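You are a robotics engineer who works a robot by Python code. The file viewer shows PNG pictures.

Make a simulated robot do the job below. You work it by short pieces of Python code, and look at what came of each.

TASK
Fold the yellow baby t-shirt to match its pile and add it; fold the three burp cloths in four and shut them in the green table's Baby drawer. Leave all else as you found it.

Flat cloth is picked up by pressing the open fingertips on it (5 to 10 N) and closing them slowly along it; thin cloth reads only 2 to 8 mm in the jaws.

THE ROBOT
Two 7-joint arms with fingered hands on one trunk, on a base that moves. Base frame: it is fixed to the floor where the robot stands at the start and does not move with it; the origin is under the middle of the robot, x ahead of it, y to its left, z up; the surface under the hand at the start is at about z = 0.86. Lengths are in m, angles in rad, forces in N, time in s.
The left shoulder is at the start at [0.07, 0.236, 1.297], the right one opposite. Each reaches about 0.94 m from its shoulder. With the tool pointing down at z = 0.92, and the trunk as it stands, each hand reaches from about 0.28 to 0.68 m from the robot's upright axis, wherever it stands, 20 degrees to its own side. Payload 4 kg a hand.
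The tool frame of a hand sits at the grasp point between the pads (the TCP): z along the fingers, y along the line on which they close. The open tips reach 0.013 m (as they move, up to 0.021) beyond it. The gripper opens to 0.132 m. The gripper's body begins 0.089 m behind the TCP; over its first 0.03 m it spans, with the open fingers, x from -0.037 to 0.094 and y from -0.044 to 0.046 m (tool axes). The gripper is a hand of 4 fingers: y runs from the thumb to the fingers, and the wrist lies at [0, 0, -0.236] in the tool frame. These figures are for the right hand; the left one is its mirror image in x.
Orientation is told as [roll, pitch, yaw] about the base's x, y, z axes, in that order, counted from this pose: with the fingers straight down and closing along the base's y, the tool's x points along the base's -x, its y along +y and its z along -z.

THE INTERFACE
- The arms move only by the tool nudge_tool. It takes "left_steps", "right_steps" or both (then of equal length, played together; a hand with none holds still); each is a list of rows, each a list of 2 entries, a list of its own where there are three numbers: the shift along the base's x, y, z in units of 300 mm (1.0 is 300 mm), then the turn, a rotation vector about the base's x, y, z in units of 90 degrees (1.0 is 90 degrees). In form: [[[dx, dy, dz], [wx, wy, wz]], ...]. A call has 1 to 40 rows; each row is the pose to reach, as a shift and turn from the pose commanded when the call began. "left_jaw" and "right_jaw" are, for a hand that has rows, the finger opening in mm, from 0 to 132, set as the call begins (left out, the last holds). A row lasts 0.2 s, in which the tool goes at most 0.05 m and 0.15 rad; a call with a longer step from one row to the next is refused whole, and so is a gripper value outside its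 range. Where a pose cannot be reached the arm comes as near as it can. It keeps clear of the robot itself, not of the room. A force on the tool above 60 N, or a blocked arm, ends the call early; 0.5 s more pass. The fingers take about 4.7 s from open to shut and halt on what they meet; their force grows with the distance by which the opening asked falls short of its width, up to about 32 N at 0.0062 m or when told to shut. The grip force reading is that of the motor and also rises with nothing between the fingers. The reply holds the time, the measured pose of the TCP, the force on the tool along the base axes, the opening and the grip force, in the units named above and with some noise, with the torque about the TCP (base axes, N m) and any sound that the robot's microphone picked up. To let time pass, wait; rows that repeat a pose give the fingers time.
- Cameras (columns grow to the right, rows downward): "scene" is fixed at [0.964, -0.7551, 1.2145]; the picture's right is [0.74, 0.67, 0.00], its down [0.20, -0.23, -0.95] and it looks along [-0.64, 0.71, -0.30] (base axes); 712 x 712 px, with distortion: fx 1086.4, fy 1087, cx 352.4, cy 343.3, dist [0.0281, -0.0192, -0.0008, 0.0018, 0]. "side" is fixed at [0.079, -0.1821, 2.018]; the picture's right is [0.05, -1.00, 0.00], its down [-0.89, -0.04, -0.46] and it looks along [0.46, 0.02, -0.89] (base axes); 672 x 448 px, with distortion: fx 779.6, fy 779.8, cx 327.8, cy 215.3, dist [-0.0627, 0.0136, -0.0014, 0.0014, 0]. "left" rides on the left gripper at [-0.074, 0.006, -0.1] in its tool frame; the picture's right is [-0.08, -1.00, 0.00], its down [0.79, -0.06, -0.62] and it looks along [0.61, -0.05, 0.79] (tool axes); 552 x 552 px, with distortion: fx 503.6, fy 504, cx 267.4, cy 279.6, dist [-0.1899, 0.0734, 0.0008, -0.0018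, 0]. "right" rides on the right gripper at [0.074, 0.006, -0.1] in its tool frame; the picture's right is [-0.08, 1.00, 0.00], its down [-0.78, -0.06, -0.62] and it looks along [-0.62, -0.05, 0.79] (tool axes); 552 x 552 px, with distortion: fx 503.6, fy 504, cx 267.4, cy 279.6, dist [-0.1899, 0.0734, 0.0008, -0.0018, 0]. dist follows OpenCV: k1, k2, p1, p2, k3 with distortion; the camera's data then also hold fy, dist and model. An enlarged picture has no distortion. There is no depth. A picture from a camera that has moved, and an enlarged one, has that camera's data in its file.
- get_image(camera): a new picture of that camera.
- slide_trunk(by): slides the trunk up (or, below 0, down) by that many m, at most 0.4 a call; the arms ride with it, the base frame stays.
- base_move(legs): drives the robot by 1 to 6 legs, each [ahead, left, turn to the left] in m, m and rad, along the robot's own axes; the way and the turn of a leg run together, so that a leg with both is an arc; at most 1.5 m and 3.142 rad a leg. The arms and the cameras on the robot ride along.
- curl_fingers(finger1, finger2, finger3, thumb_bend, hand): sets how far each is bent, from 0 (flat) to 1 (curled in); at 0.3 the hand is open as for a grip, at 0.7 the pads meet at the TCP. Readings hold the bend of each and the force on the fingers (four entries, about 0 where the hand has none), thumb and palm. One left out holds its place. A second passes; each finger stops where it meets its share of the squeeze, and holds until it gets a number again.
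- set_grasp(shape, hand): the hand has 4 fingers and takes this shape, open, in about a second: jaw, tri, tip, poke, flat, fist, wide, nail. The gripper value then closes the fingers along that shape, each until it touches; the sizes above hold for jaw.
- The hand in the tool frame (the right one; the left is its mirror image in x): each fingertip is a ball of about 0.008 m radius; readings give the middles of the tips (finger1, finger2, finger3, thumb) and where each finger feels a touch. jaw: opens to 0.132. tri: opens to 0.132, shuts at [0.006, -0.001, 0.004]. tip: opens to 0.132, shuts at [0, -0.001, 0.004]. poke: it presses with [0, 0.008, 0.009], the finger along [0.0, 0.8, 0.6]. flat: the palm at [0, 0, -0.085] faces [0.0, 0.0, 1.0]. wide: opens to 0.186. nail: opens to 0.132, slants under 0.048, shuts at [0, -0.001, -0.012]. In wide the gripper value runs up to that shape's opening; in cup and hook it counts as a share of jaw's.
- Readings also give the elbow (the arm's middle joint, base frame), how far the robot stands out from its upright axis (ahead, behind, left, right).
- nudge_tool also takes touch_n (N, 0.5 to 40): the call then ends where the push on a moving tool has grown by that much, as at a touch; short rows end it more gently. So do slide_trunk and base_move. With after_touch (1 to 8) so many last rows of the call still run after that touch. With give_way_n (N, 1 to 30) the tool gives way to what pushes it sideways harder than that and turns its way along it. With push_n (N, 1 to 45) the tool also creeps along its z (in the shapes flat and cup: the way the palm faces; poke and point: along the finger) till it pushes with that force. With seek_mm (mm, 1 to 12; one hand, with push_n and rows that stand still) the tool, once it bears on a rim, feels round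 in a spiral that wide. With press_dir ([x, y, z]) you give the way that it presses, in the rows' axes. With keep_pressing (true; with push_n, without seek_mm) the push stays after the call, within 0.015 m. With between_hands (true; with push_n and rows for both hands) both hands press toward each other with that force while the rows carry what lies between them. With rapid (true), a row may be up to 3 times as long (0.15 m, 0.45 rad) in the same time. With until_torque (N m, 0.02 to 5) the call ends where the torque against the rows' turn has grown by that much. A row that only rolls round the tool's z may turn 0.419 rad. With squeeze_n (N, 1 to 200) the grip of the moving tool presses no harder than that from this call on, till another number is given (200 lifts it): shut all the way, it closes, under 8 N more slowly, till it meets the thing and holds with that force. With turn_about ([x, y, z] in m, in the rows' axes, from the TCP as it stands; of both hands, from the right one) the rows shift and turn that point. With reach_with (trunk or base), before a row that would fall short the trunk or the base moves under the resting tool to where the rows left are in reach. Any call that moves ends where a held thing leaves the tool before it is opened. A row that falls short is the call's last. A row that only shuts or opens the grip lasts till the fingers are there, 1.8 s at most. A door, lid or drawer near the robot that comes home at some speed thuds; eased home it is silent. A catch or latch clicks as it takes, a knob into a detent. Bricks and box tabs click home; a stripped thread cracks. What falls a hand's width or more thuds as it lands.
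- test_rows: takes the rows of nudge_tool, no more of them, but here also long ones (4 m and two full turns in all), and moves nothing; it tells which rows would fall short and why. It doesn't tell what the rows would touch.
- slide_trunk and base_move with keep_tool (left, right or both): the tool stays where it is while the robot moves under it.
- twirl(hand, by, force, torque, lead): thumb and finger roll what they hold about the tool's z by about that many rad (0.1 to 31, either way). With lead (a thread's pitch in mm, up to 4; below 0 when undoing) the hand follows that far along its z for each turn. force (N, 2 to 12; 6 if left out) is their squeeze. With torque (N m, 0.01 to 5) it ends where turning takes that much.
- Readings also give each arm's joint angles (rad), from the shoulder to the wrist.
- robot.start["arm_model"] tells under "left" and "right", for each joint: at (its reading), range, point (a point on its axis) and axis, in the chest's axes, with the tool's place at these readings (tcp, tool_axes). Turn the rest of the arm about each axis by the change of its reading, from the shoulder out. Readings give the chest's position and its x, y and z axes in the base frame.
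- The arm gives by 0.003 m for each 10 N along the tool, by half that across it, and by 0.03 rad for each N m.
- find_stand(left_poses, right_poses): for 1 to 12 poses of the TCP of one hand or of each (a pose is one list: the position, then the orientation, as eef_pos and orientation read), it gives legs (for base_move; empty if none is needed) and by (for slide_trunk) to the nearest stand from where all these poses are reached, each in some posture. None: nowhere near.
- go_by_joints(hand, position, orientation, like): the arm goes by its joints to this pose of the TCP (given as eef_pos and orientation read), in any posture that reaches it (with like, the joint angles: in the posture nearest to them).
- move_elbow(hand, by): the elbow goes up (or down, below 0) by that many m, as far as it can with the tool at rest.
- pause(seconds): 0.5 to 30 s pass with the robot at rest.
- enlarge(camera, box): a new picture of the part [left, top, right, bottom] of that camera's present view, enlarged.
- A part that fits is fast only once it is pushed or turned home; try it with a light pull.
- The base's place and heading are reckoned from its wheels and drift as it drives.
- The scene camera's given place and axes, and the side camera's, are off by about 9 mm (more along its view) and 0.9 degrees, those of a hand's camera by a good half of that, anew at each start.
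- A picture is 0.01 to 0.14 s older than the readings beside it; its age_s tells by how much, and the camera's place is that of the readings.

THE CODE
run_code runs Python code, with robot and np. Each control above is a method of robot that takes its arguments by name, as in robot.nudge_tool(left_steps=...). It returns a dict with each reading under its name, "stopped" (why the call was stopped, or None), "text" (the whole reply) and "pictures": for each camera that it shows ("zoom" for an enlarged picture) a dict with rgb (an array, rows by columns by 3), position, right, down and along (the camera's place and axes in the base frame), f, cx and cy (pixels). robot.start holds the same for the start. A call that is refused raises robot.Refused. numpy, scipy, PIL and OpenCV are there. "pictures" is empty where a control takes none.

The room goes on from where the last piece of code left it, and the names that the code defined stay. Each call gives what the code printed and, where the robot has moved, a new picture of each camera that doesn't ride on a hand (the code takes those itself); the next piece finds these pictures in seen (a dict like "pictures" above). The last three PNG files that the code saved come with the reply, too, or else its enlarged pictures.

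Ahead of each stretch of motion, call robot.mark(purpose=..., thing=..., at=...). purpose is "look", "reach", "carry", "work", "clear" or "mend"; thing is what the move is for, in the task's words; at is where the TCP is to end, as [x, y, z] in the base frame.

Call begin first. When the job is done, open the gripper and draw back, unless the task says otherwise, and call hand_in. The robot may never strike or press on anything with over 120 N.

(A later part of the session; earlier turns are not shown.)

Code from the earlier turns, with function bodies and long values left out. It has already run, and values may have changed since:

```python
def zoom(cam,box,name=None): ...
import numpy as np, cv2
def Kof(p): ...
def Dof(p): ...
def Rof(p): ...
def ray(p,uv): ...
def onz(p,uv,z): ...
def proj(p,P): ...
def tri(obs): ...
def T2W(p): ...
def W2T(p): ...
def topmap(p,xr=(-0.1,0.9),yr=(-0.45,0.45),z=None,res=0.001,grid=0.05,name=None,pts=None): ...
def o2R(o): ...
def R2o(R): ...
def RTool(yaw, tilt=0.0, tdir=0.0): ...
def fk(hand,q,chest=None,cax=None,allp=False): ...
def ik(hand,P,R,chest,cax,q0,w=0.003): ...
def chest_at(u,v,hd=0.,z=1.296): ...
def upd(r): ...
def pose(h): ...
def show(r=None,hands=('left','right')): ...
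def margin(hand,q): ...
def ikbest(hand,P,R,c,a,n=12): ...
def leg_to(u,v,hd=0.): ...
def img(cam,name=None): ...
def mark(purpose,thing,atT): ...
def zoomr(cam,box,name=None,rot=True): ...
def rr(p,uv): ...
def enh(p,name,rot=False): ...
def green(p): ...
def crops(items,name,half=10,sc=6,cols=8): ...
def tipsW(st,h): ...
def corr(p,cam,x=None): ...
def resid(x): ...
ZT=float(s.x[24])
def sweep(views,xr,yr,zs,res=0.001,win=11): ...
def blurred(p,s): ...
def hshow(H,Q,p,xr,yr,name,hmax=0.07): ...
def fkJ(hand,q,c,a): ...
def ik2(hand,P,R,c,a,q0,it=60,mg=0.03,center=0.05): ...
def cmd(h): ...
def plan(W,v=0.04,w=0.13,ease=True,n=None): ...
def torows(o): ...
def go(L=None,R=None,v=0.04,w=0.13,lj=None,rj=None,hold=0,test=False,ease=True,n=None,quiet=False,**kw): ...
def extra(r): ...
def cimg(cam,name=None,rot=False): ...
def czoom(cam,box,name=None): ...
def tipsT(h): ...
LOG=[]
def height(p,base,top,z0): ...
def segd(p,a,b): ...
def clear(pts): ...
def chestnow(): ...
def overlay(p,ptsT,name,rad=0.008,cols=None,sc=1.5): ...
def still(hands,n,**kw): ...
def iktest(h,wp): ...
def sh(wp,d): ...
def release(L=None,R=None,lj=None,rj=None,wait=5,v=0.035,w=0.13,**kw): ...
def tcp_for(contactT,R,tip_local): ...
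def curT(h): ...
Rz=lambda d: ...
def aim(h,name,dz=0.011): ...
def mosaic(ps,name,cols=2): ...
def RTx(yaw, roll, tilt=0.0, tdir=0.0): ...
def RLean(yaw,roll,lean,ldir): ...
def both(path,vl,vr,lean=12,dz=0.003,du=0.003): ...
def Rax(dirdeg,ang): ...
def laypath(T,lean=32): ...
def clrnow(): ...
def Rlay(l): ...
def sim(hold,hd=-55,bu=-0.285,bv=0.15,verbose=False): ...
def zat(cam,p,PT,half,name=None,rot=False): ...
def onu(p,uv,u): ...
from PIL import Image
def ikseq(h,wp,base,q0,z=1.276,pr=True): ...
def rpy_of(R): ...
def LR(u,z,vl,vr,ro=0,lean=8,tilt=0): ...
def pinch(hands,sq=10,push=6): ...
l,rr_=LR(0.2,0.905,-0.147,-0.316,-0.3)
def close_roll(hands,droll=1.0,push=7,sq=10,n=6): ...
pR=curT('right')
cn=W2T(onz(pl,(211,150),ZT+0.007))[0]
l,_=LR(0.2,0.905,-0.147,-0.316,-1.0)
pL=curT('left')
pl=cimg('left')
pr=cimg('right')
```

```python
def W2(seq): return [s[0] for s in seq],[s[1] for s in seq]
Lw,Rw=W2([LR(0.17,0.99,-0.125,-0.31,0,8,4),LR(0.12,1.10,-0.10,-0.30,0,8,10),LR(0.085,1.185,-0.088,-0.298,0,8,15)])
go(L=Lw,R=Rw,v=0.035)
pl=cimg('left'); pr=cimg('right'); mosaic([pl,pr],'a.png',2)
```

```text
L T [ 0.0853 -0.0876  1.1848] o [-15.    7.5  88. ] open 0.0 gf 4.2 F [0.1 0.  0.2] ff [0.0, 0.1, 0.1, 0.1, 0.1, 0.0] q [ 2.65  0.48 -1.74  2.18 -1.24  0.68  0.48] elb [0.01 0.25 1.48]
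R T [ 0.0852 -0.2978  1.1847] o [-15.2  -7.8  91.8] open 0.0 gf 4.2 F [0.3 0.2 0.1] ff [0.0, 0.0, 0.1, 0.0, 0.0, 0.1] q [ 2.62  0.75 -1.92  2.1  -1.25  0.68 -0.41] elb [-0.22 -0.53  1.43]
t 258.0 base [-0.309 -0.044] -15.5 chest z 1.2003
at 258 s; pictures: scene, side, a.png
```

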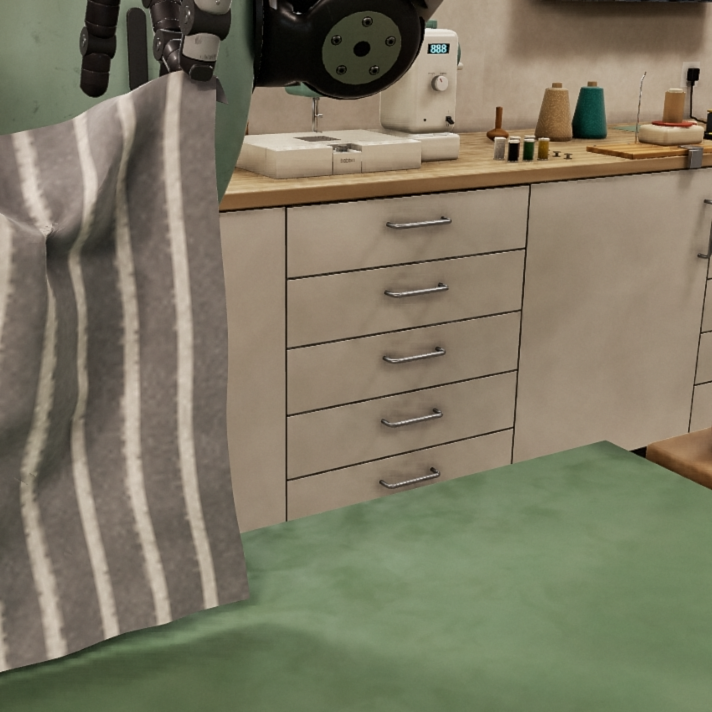

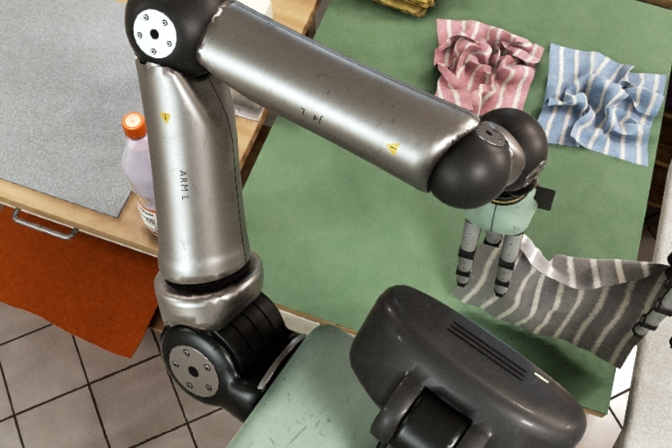

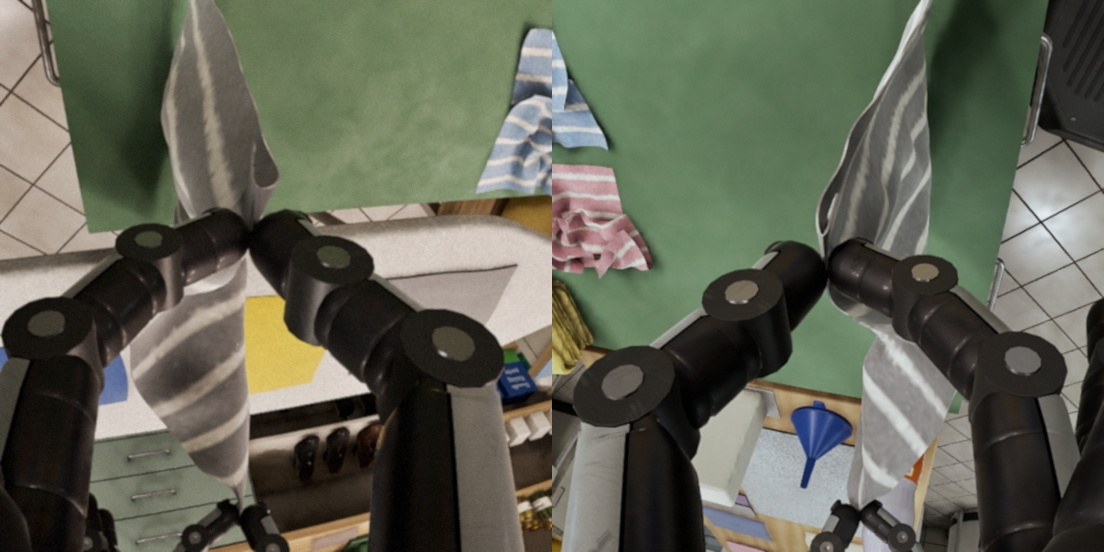

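```python
ps=czoom('side',[432,220,672,380],'a.png')
pc=cimg('scene'); p0=cimg('side')
X,e=tri([(pc,(249,598)),(p0,(453,293))]); print(W2T(X),e)
print(W2T(onz(p0,(620,367),X[2])),W2T(onz(p0,(453,293),X[2])))
print('top-left corner',W2T(onu(pc,(226,100),0.08)), W2T(onu(pc,(190,72),0.085)))
```

```text
[ 0.1077293  -0.06504654  0.87264443] [np.float64(0.0004920590041040776), np.float64(0.0004920590041041738)]
[[ 0.07429333 -0.33751617  0.87264443]] [[ 0.10793551 -0.06459458  0.87264443]]
top-left corner [-0.42386175  0.09042412  1.1605988 ] [-0.41259807  0.07028004  1.17590533]
at 259 s; pictures: a.png
```

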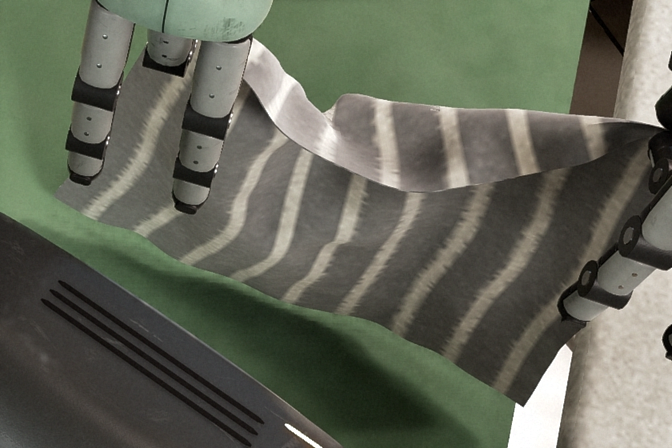

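```python
Lw,Rw=W2([LR(0.078,1.185,-0.060,-0.299,0,8,15)])
go(L=Lw,R=Rw,v=0.012)
ps=czoom('side',[402,200,672,380])
pl=cimg('left'); pr=cimg('right'); mosaic([pl,pr],'a.png',2); Image.fromarray(ps['rgb']).save('b.png')
```

```text
L T [ 0.0775 -0.0602  1.1853] o [-15.4   7.8  88. ] open 0.0 gf 4.2 F [ 0.5  0.  -0.1] ff [0.0, 0.0, 0.0, 0.1, 0.0, 0.0] q [ 2.67  0.56 -1.71  2.26 -1.26  0.7   0.48] elb [0.   0.28 1.47]
R T [ 0.0773 -0.2995  1.1855] o [-15.2  -7.8  92.3] open 0.0 gf 4.4 F [0.2 0.2 0. ] ff [0.0, 0.0, 0.1, 0.0, 0.0, 0.0] q [ 2.63  0.77 -1.91  2.12 -1.25  0.68 -0.41] elb [-0.22 -0.54  1.43]
t 260.4 base [-0.309 -0.044] -15.5 chest z 1.2003
at 261 s; pictures: scene, side, a.png, b.png
```

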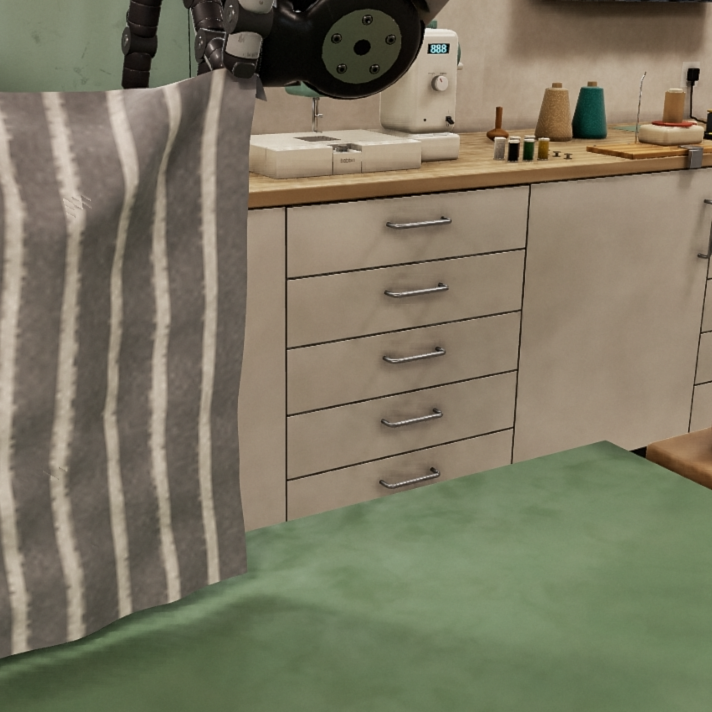

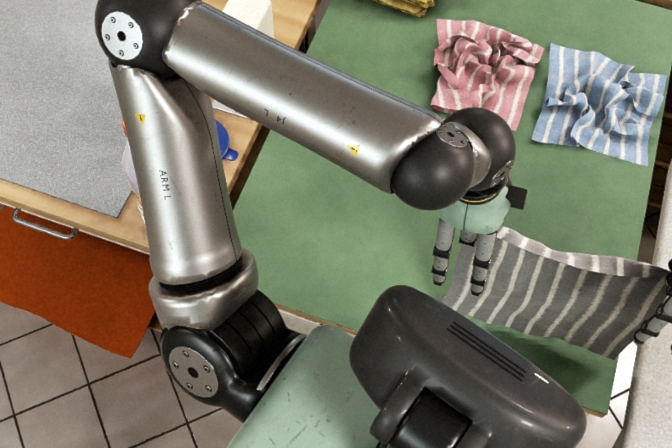

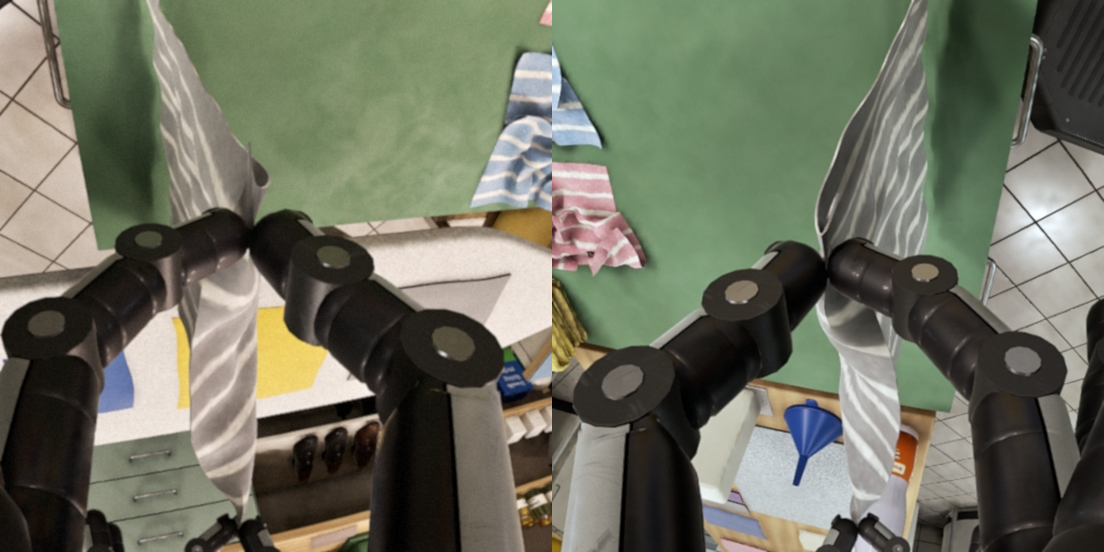

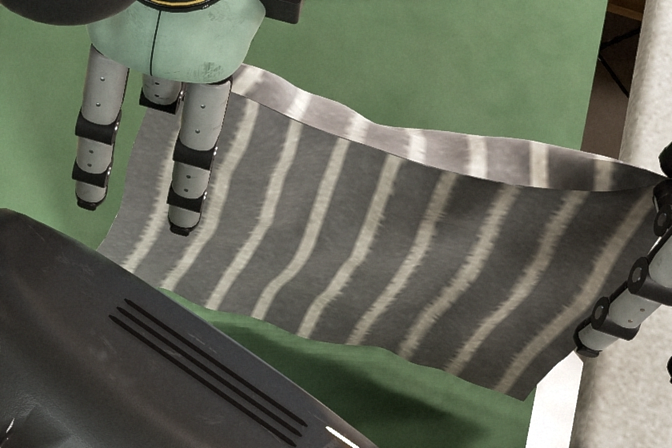

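```python
pc=cimg('scene'); p0=cimg('side')
X,e=tri([(pc,(246,572)),(ps,(97,250))]); print(W2T(X),e, onu(pc,(246,572),0.078)); print(W2T(onz(ps,(523,400),X[2])))
vl,vr=-0.055,-0.298
Lw,Rw=W2([LR(0.088,1.16,vl,vr,0,8,15),LR(0.125,1.125,vl,vr,0,8,15),LR(0.205,1.062,vl,vr,0,8,15),LR(0.305,1.005,vl,vr,0,8,15)])
go(L=Lw,R=Rw,v=0.022)
ps=czoom('side',[402,190,672,390],'b.png')
pl=cimg('left'); pr=cimg('right'); mosaic([pl,pr],'a.png',2)
```

```text
[ 0.08517774 -0.05366934  0.87617281] [np.float64(0.002521062295463366), np.float64(0.0025210622954632716)] [ 0.078      -0.05297561  0.87191445]
[[ 0.07785697 -0.3250556   0.87617281]]
L T [ 0.3055 -0.0551  1.0049] o [-15.2   7.4  88. ] open 0.0 gf 4.3 F [ 0.3 -0.1  0.2] ff [0.1, 0.0, 0.0, 0.0, 0.1, 0.1] q [ 2.21  0.53 -2.14  1.84 -1.06  0.21 -0.04] elb [0.11 0.24 1.37]
R T [ 0.3057 -0.2979  1.0043] o [-15.   -7.6  91.9] open 0.0 gf 4.4 F [-0.3 -0.2  0.1] ff [0.0, 0.0, 0.0, 0.0, 0.1, 0.1] q [ 2.1   0.35 -2.14  1.47 -0.95  0.42 -0.66] elb [-0.04 -0.46  1.36]
t 266.9 base [-0.309 -0.044] -15.5 chest z 1.1999
at 267 s; pictures: scene, side, b.png, a.png
```

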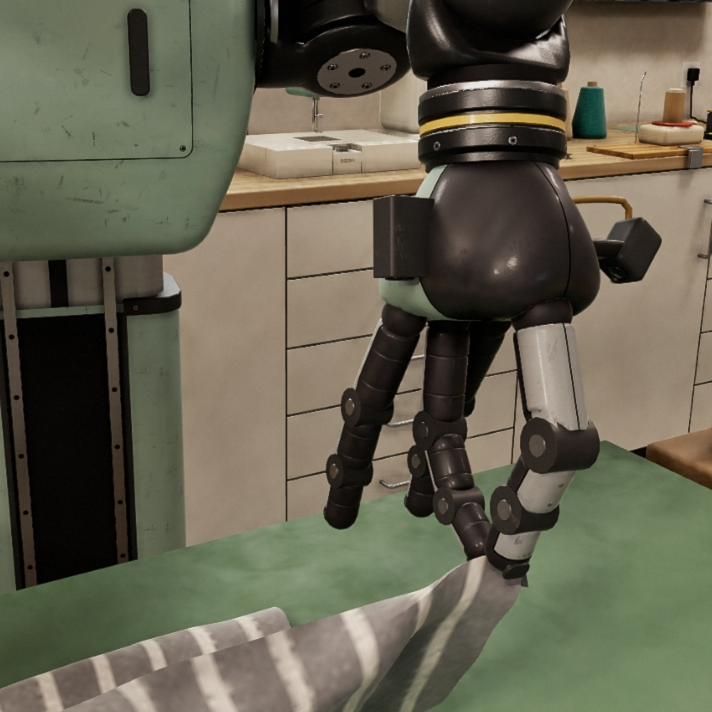

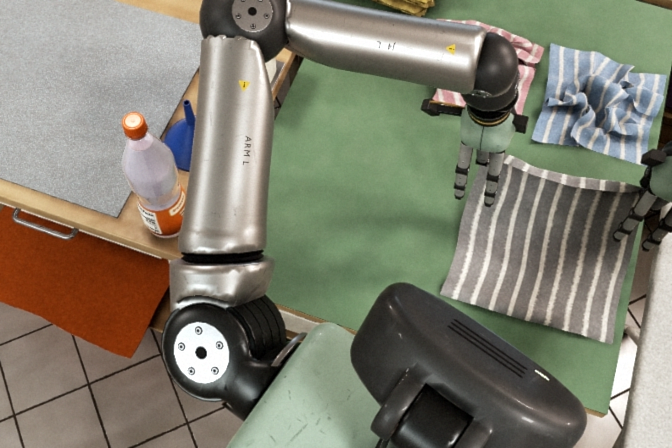

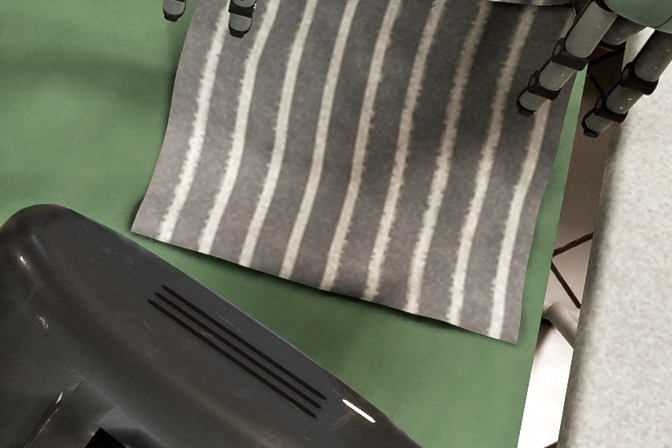

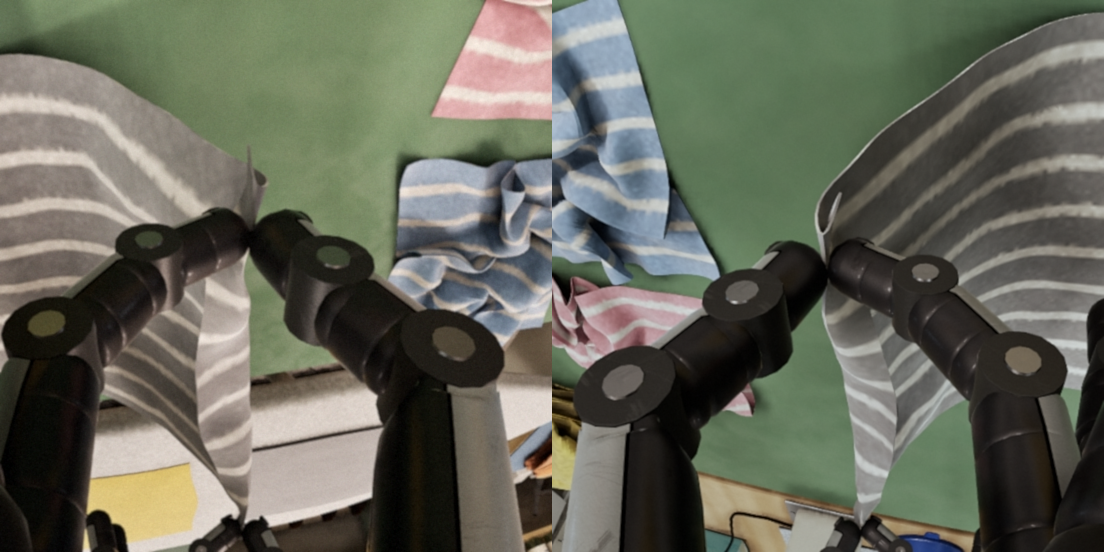

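```python
pc=czoom('scene',[120,560,340,712],'a.png')
pcc=cimg('scene')
print(W2T(onz(ps,(131,231),ZT+0.003)),W2T(onz(ps,(517,344),ZT+0.003)))
X,e=tri([(pcc,(290,627)),(ps,(131,231))]); print(W2T(X),e)
topmap(cimg('side'),xr=(0.0,0.45),yr=(-0.38,0.05),res=0.0006,z=ZT+0.003,name='m1.png')
```

```text
[[ 0.10403516 -0.04594923  0.86043075]] [[ 0.11156358 -0.32321599  0.86043075]]
[ 0.1111391  -0.0432977   0.84710845] [np.float64(0.0031689367569088258), np.float64(0.003168936756908881)]
at 267 s; pictures: a.png, m1.png
```

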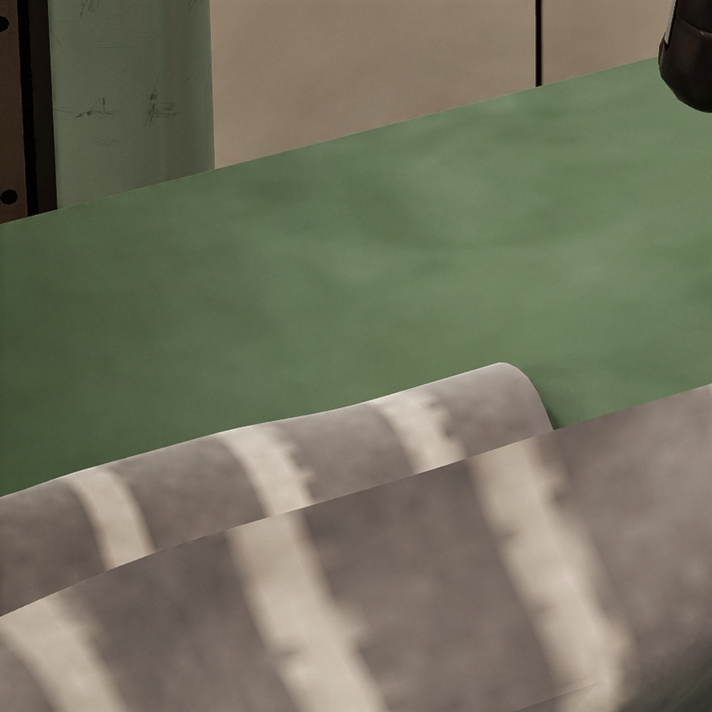

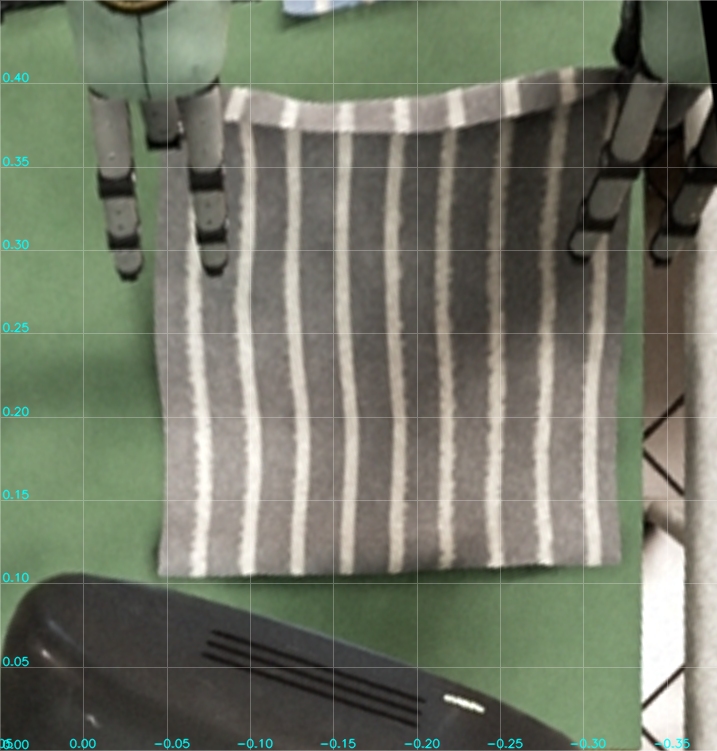

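```python
X,e=tri([(pc,(503,362)),(ps,(131,231))]); print(W2T(X),e)
print(W2T(onz(pc,(553,430),ZT+0.003)))
for u in (0.10,0.11,0.12,0.13,0.14): print(u,onu(pc,(503,362),u))
z1=czoom('side',[425,245,515,325]); z2=czoom('side',[545,285,635,365]); mosaic([z1,z2],'a.png',2)
```

```text
[ 0.10448487 -0.04606994  0.8592633 ] [np.float64(0.00011043841276374078), np.float64(0.00011043841276380122)]
[[ 0.13125361 -0.04996058  0.86043075]]
0.1 [ 0.1        -0.04386149  0.85621034]
0.11 [ 0.11       -0.04905922  0.86304523]
0.12 [ 0.12       -0.05425696  0.86988013]
0.13 [ 0.13       -0.0594547   0.87671502]
0.14 [ 0.14       -0.06465243  0.88354992]
at 267 s; pictures: a.png
```

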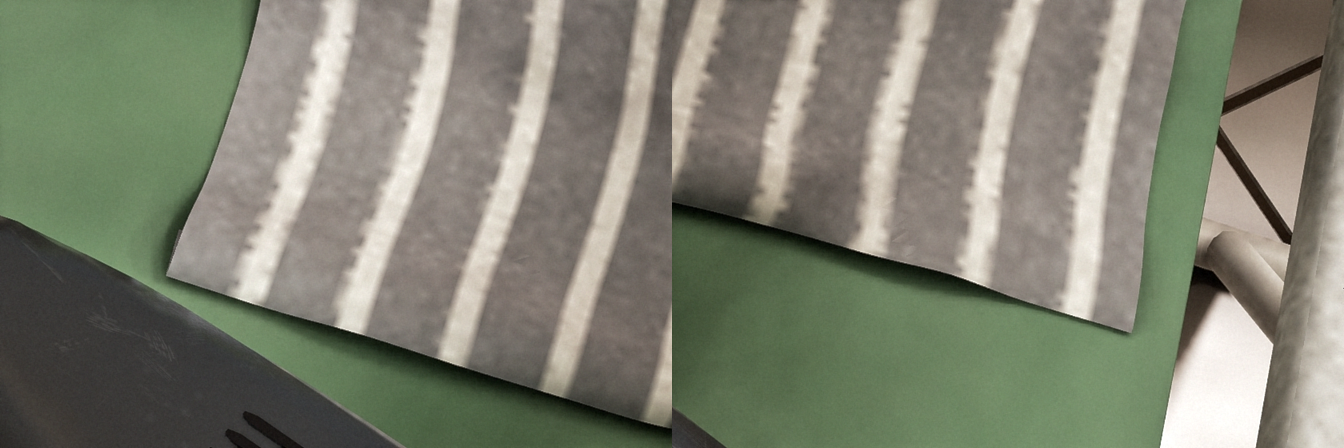

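```python
Lw,Rw=W2([LR(0.343,1.003,vl,vr,0,8,15)])
go(L=Lw,R=Rw,v=0.02)
z1=czoom('side',[425,235,515,315]); z2=czoom('side',[545,275,635,355]); mosaic([z1,z2],'a.png',2)
topmap(cimg('side'),xr=(0.0,0.45),yr=(-0.38,0.05),res=0.0006,z=ZT+0.003,name='m1.png')
```

```text
L T [ 0.3436 -0.0551  1.0029] o [-15.2   8.1  87.6] open 0.0 gf 4.6 F [ 0.1  0.1 -0.2] ff [0.1, 0.0, 0.0, 0.1, 0.1, 0.1] q [ 2.17  0.51 -2.16  1.7  -1.04  0.24 -0.14] elb [0.12 0.24 1.37]
R T [ 0.3426 -0.2982  1.003 ] o [-14.9  -7.6  92. ] open 0.0 gf 4.3 F [0.  0.3 0.1] ff [0.1, 0.0, 0.0, 0.0, 0.1, 0.0] q [ 2.06  0.26 -2.16  1.27 -0.95  0.5  -0.73] elb [-0.02 -0.43  1.34]
t 268.2 base [-0.309 -0.044] -15.5 chest z 1.1999
at 268 s; pictures: scene, side, a.png, m1.png
```

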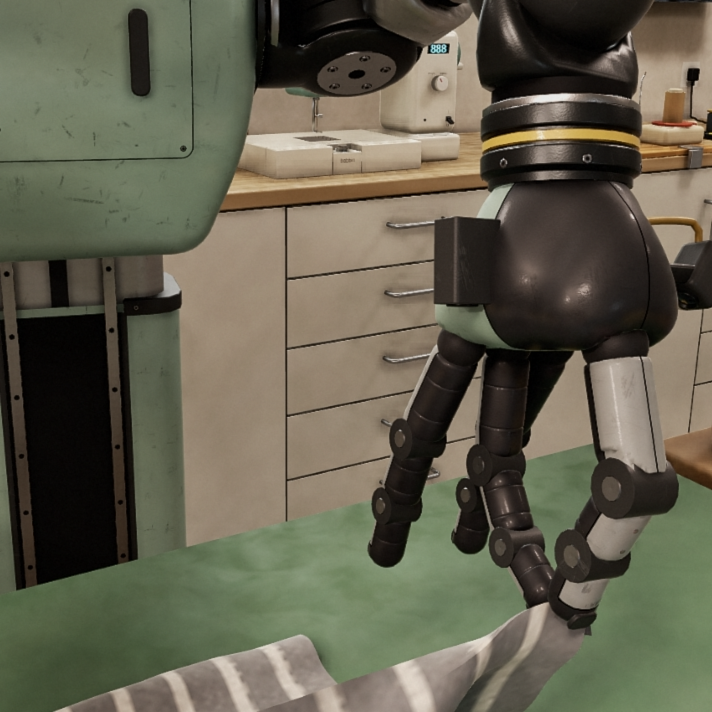

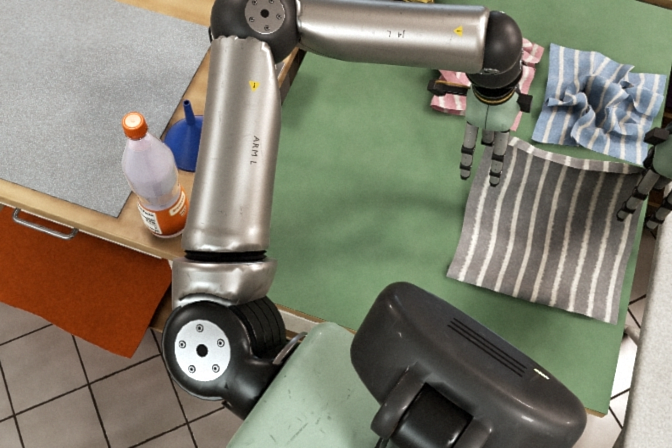

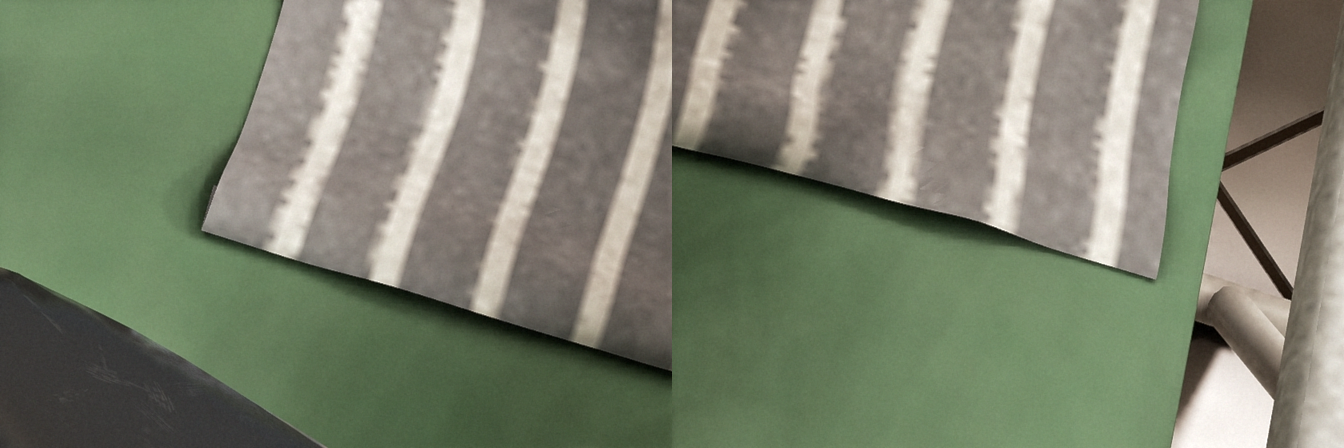

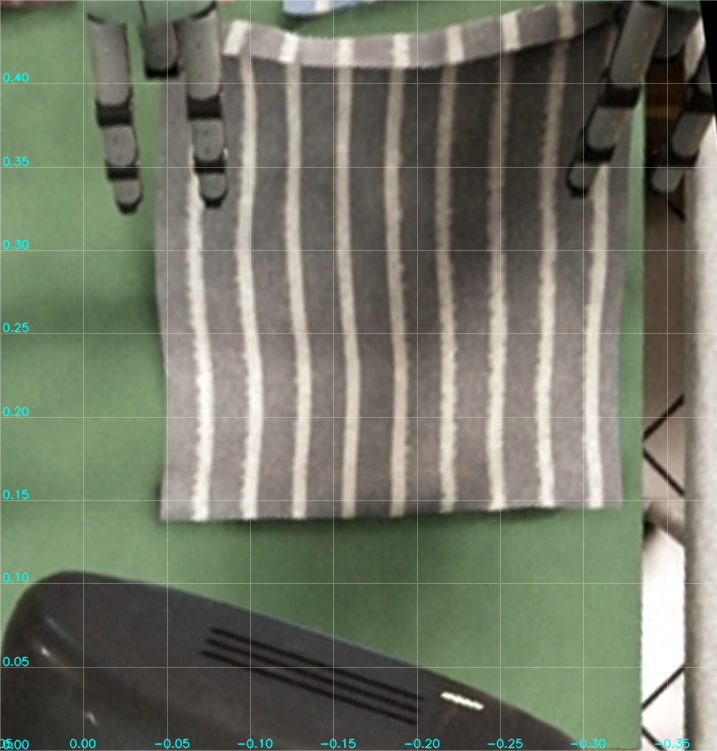

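```python
sq_=[LR(0.27,1.10,vl,vr,0,8,13),LR(0.17,1.185,vl,vr,0,8,10),LR(0.03,1.195,vl,vr,0,8,5),LR(-0.03,1.18,vl,vr,0,8,3),LR(-0.03,1.145,vl,vr,0,8,3)]
Lw,Rw=W2(sq_)
iktest('left',Lw); iktest('right',Rw)
r=go(L=Lw,R=Rw,v=0.035,test=True)
print(r['text'] if isinstance(r,dict) else r)
```

```text
l [ 0.27  -0.055  1.1  ] err 0.0 0.0 [ 2.42  0.51 -2.11  1.84 -1.14  0.45 -0.01] mg 0.33 elb [0.08 0.25 1.42] clr 0.241
l [ 0.17  -0.055  1.185] err 0.0 0.0 [ 2.68  0.52 -2.04  1.98 -1.17  0.72  0.15] mg 0.29 elb [0.01 0.27 1.48] clr 0.267
l [ 0.03  -0.055  1.195] err 0.0 0.0 [ 2.69  0.59 -1.69  2.24 -1.19  0.9   0.54] mg 0.27 elb [-0.    0.29  1.47] clr 0.263
l [-0.03  -0.055  1.18 ] err 0.0 0.0 [ 2.62  0.6  -1.49  2.37 -1.14  0.93  0.79] mg 0.14 elb [0.01 0.29 1.46] clr 0.257
l [-0.03  -0.055  1.145] err 0.0 0.0 [ 2.53  0.59 -1.47  2.45 -1.12  0.84  0.86] mg 0.06 elb [0.03 0.28 1.45] clr 0.249
r [ 0.27  -0.298  1.1  ] err 0.0 0.0 [ 2.27  0.38 -2.09  1.49 -1.09  0.59 -0.68] mg 0.37 elb [-0.07 -0.46  1.4 ] clr 0.712
r [ 0.17  -0.298  1.185] err 0.0 0.0 [ 2.58  0.48 -2.14  1.73 -1.14  0.8  -0.58] mg 0.33 elb [-0.16 -0.47  1.46] clr 0.723
r [ 0.03  -0.298  1.195] err 0.0 0.0 [ 2.77  0.72 -2.04  2.1  -1.25  0.92 -0.44] mg 0.2 elb [-0.24 -0.52  1.46] clr 0.723
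r [-0.03  -0.298  1.18 ] err 0.0 0.0 [ 2.79  0.84 -1.94  2.28 -1.3   0.97 -0.34] mg 0.17 elb [-0.27 -0.54  1.43] clr 0.723
r [-0.03  -0.298  1.145] err 0.0 0.0 [ 2.73  0.88 -1.94  2.36 -1.24  0.88 -0.27] mg 0.15 elb [-0.26 -0.56  1.42] clr 0.723
16 rows: every row is in reach
left fingertips at the last pose, as now bent (base frame): [[0.34, -0.268, 1.137], [0.407, -0.312, 1.138], [0.328, -0.312, 1.143], [0.424, -0.317, 1.141]]
right fingertips at the last pose, as now bent (base frame): [[0.259, -0.544, 1.136], [0.34, -0.544, 1.139], [0.272, -0.501, 1.143], [0.356, -0.549, 1.142]]
every row is in reach
left fingertips at the last pose, as now bent (base frame): [[0.34, -0.268, 1.137], [0.407, -0.312, 1.138], [0.328, -0.312, 1.143], [0.424, -0.317, 1.141]]
right fingertips at the last pose, as now bent (base frame): [[0.259, -0.544, 1.136], [0.34, -0.544, 1.139], [0.272, -0.501, 1.143], [0.356, -0.549, 1.142]]
at 268 s; pictures: scene, side
```

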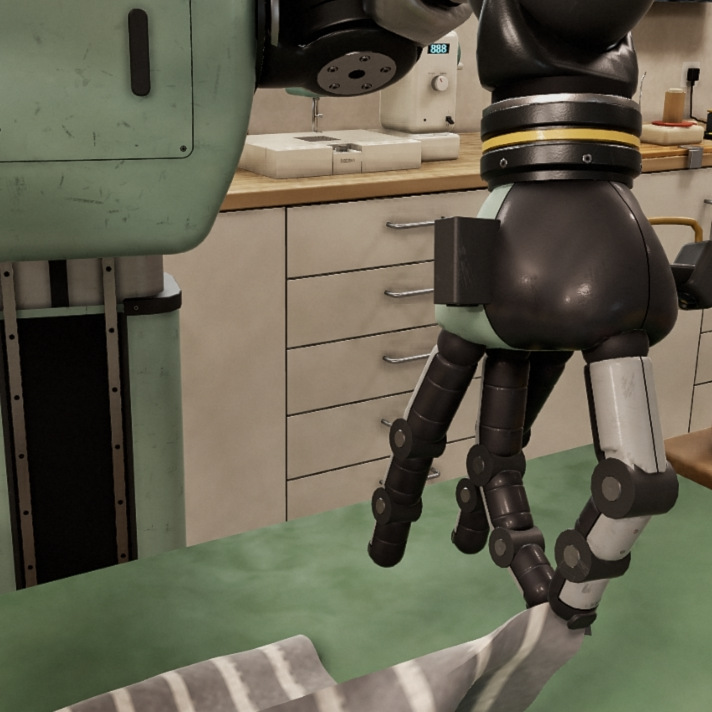

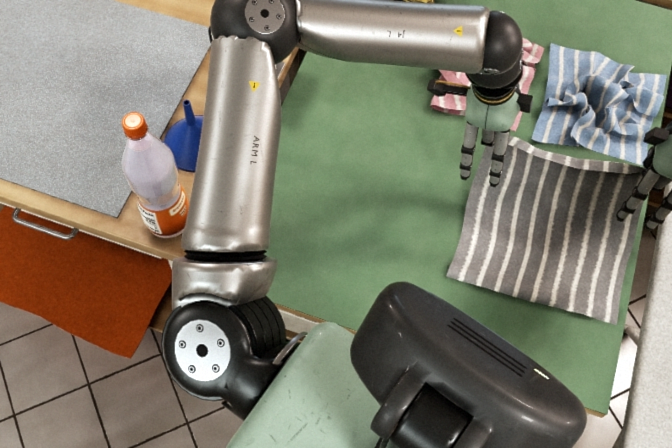

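```python
mark('mend','grey burp cloth',[-0.03,vl,1.147])
sq_=[LR(0.27,1.10,vl,vr,0,8,13),LR(0.17,1.185,vl,vr,0,8,10),LR(0.04,1.20,vl,vr,0,8,5),LR(-0.028,1.18,vl,vr,0,8,3),LR(-0.032,1.147,vl,vr,0,8,3)]
Lw,Rw=W2(sq_)
go(L=Lw,R=Rw,v=0.032,hold=2)
pl=cimg('left'); pr=cimg('right'); mosaic([pl,pr],'a.png',2)
```

```text
L T [-0.0325 -0.0551  1.1467] o [-3.   7.9 89.9] open 0.0 gf 4.8 F [0.3 0.6 0.3] ff [0.0, 0.1, 0.1, 0.0, 0.1, 0.0] q [ 2.58  0.6  -1.5   2.46 -1.08  0.85  0.88] elb [0.02 0.29 1.46]
R T [-0.0319 -0.2973  1.1465] o [-3.5 -8.4 90.5] open 0.0 gf 4.7 F [-0.2  0.5  0. ] ff [0.1, 0.1, 0.0, 0.0, 0.1, 0.0] q [ 2.7   0.89 -1.9   2.37 -1.26  0.88 -0.26] elb [-0.26 -0.56  1.41]
t 273.3 base [-0.309 -0.044] -15.5 chest z 1.2
at 273 s; pictures: scene, side, a.png
```

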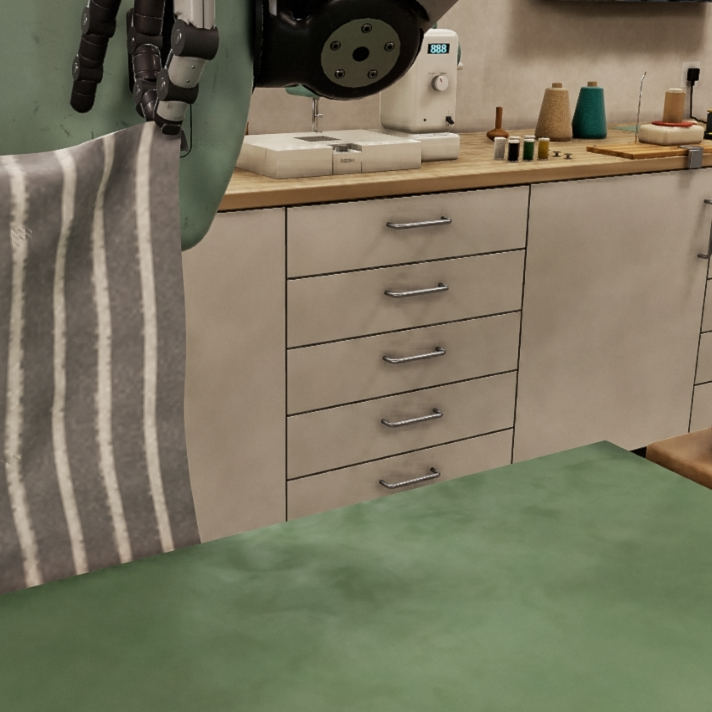

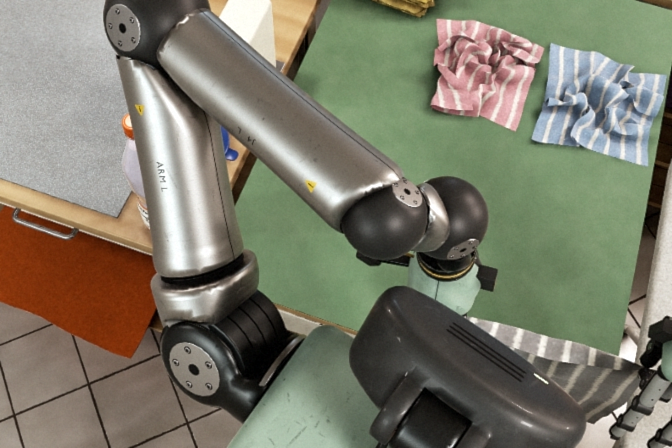

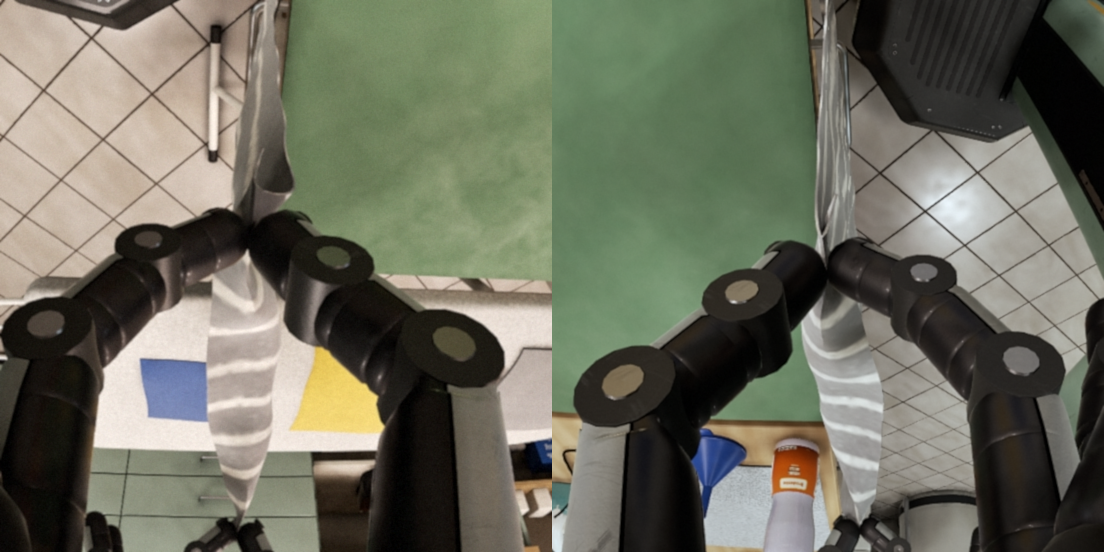

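```python
mark('work','grey burp cloth',[0.313,vl,1.003])
Lw,Rw=W2([LR(0.06,1.132,vl,vr,0,8,6),LR(0.17,1.075,vl,vr,0,8,11),LR(0.25,1.025,vl,vr,0,8,14),LR(0.315,1.003,vl,vr,0,8,15)])
go(L=Lw,R=Rw,v=0.025)
z1=czoom('side',[420,255,510,335]); z2=czoom('side',[540,295,630,375]); mosaic([z1,z2],'a.png',2)
topmap(cimg('side'),xr=(0.0,0.45),yr=(-0.38,0.05),res=0.0006,z=ZT+0.003,name='m1.png')
```

```text
L T [ 0.3142 -0.0552  1.0032] o [-15.1   7.8  87.6] open 0.0 gf 4.9 F [ 0.9  0.3 -0.6] ff [0.0, 0.0, 0.0, 0.1, 0.1, 0.0] q [ 2.18  0.54 -2.11  1.8  -1.08  0.2  -0.08] elb [0.12 0.25 1.37]
R T [ 0.315  -0.2986  1.0034] o [-14.9  -7.6  92.1] open 0.0 gf 4.3 F [-0.1  0.3  0. ] ff [0.1, 0.0, 0.0, 0.0, 0.1, 0.0] q [ 2.1   0.33 -2.16  1.42 -0.94  0.44 -0.67] elb [-0.04 -0.45  1.36]
t 278.1 base [-0.309 -0.044] -15.5 chest z 1.2003
at 279 s; pictures: scene, side, a.png, m1.png
```

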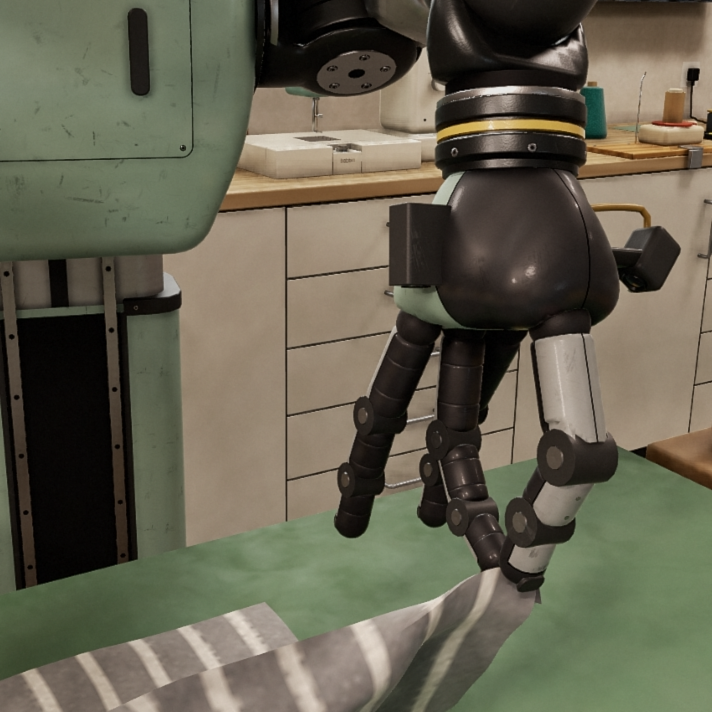

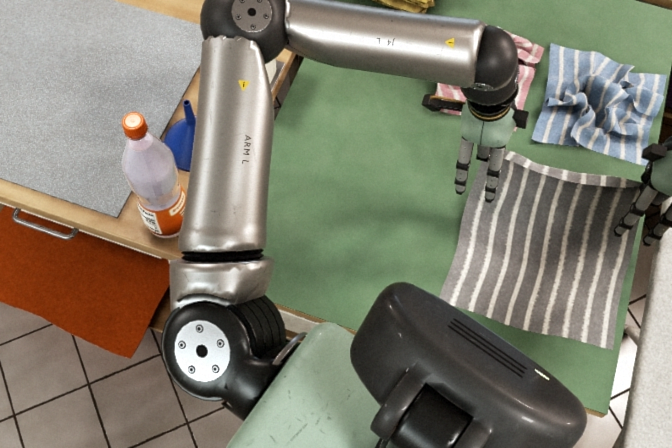

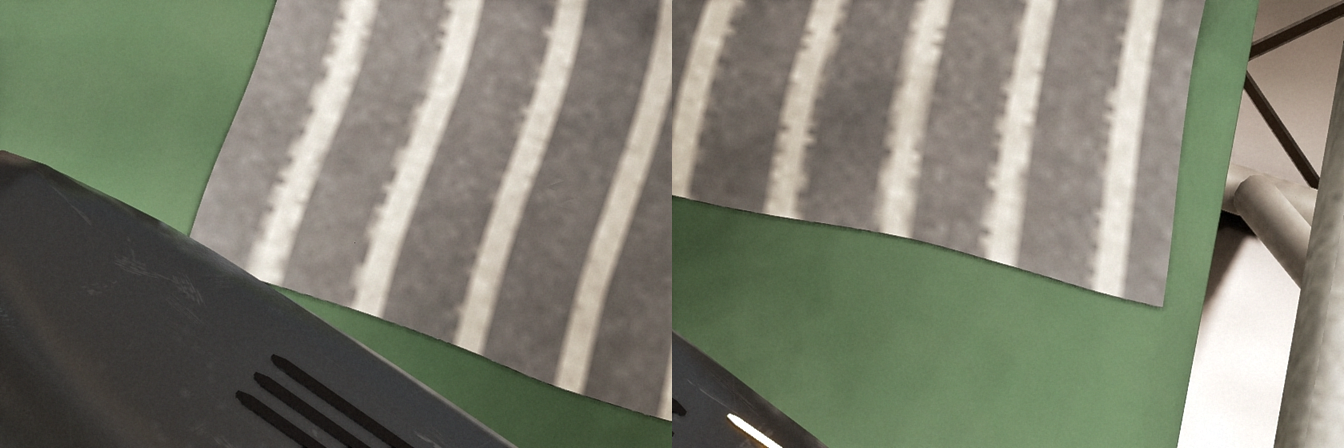

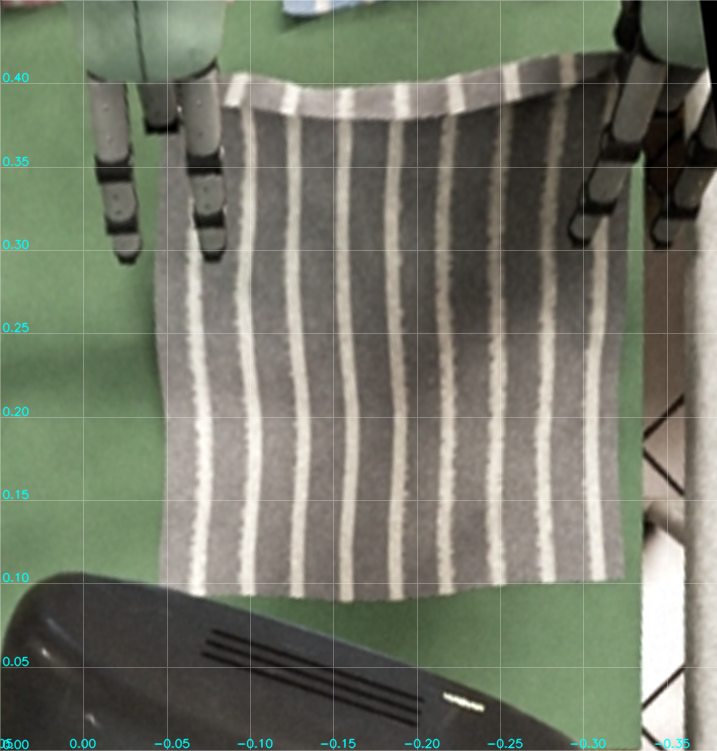

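```python
mark('work','grey burp cloth',[0.11,-0.058,0.88])
def LR2(u,z,vl,vr,du=0.,ro=0,lean=8,tilt=0):
    a,b=LR(u,z,vl,vr,ro,lean,tilt); a[0][0]-=du/2; b[0][0]+=du/2; return a,b
Lw,Rw=W2([LR2(0.255,0.998,-0.056,-0.30,0.003,0,8,10),LR2(0.19,0.972,-0.057,-0.301,0.006,0,8,5),LR2(0.145,0.932,-0.058,-0.302,0.009,0,8,0),LR2(0.124,0.897,-0.058,-0.303,0.01,0,8,0)])
go(L=Lw,R=Rw,v=0.022)
pl=cimg('left'); pr=cimg('right'); mosaic([pl,pr],'a.png',2)
topmap(czoom('side',[412,170,672,370]),xr=(0.03,0.35),yr=(-0.36,0.0),res=0.0005,z=ZT+0.003,name='m1.png')
```

```text
L T [ 0.1188 -0.0575  0.8972] o [-0.2  7.8 90.3] open 0.0 gf 4.2 F [ 0.1  0.6 -0.1] ff [0.0, 0.0, 0.0, 0.0, 0.0, 0.0] q [ 2.02  0.56 -2.08  2.24 -1.01  0.1   0.33] elb [0.14 0.25 1.32]
R T [ 0.1285 -0.3031  0.8969] o [-0.1 -8.  90. ] open 0.0 gf 5.1 F [ 0.   0.2 -0.1] ff [0.0, 0.0, 0.0, 0.1, 0.1, 0.0] q [ 2.05  0.56 -2.2   1.95 -0.97  0.31 -0.48] elb [-0.07 -0.52  1.32]
t 282.1 base [-0.309 -0.044] -15.5 chest z 1.1997
at 282 s; pictures: scene, side, a.png, m1.png
```

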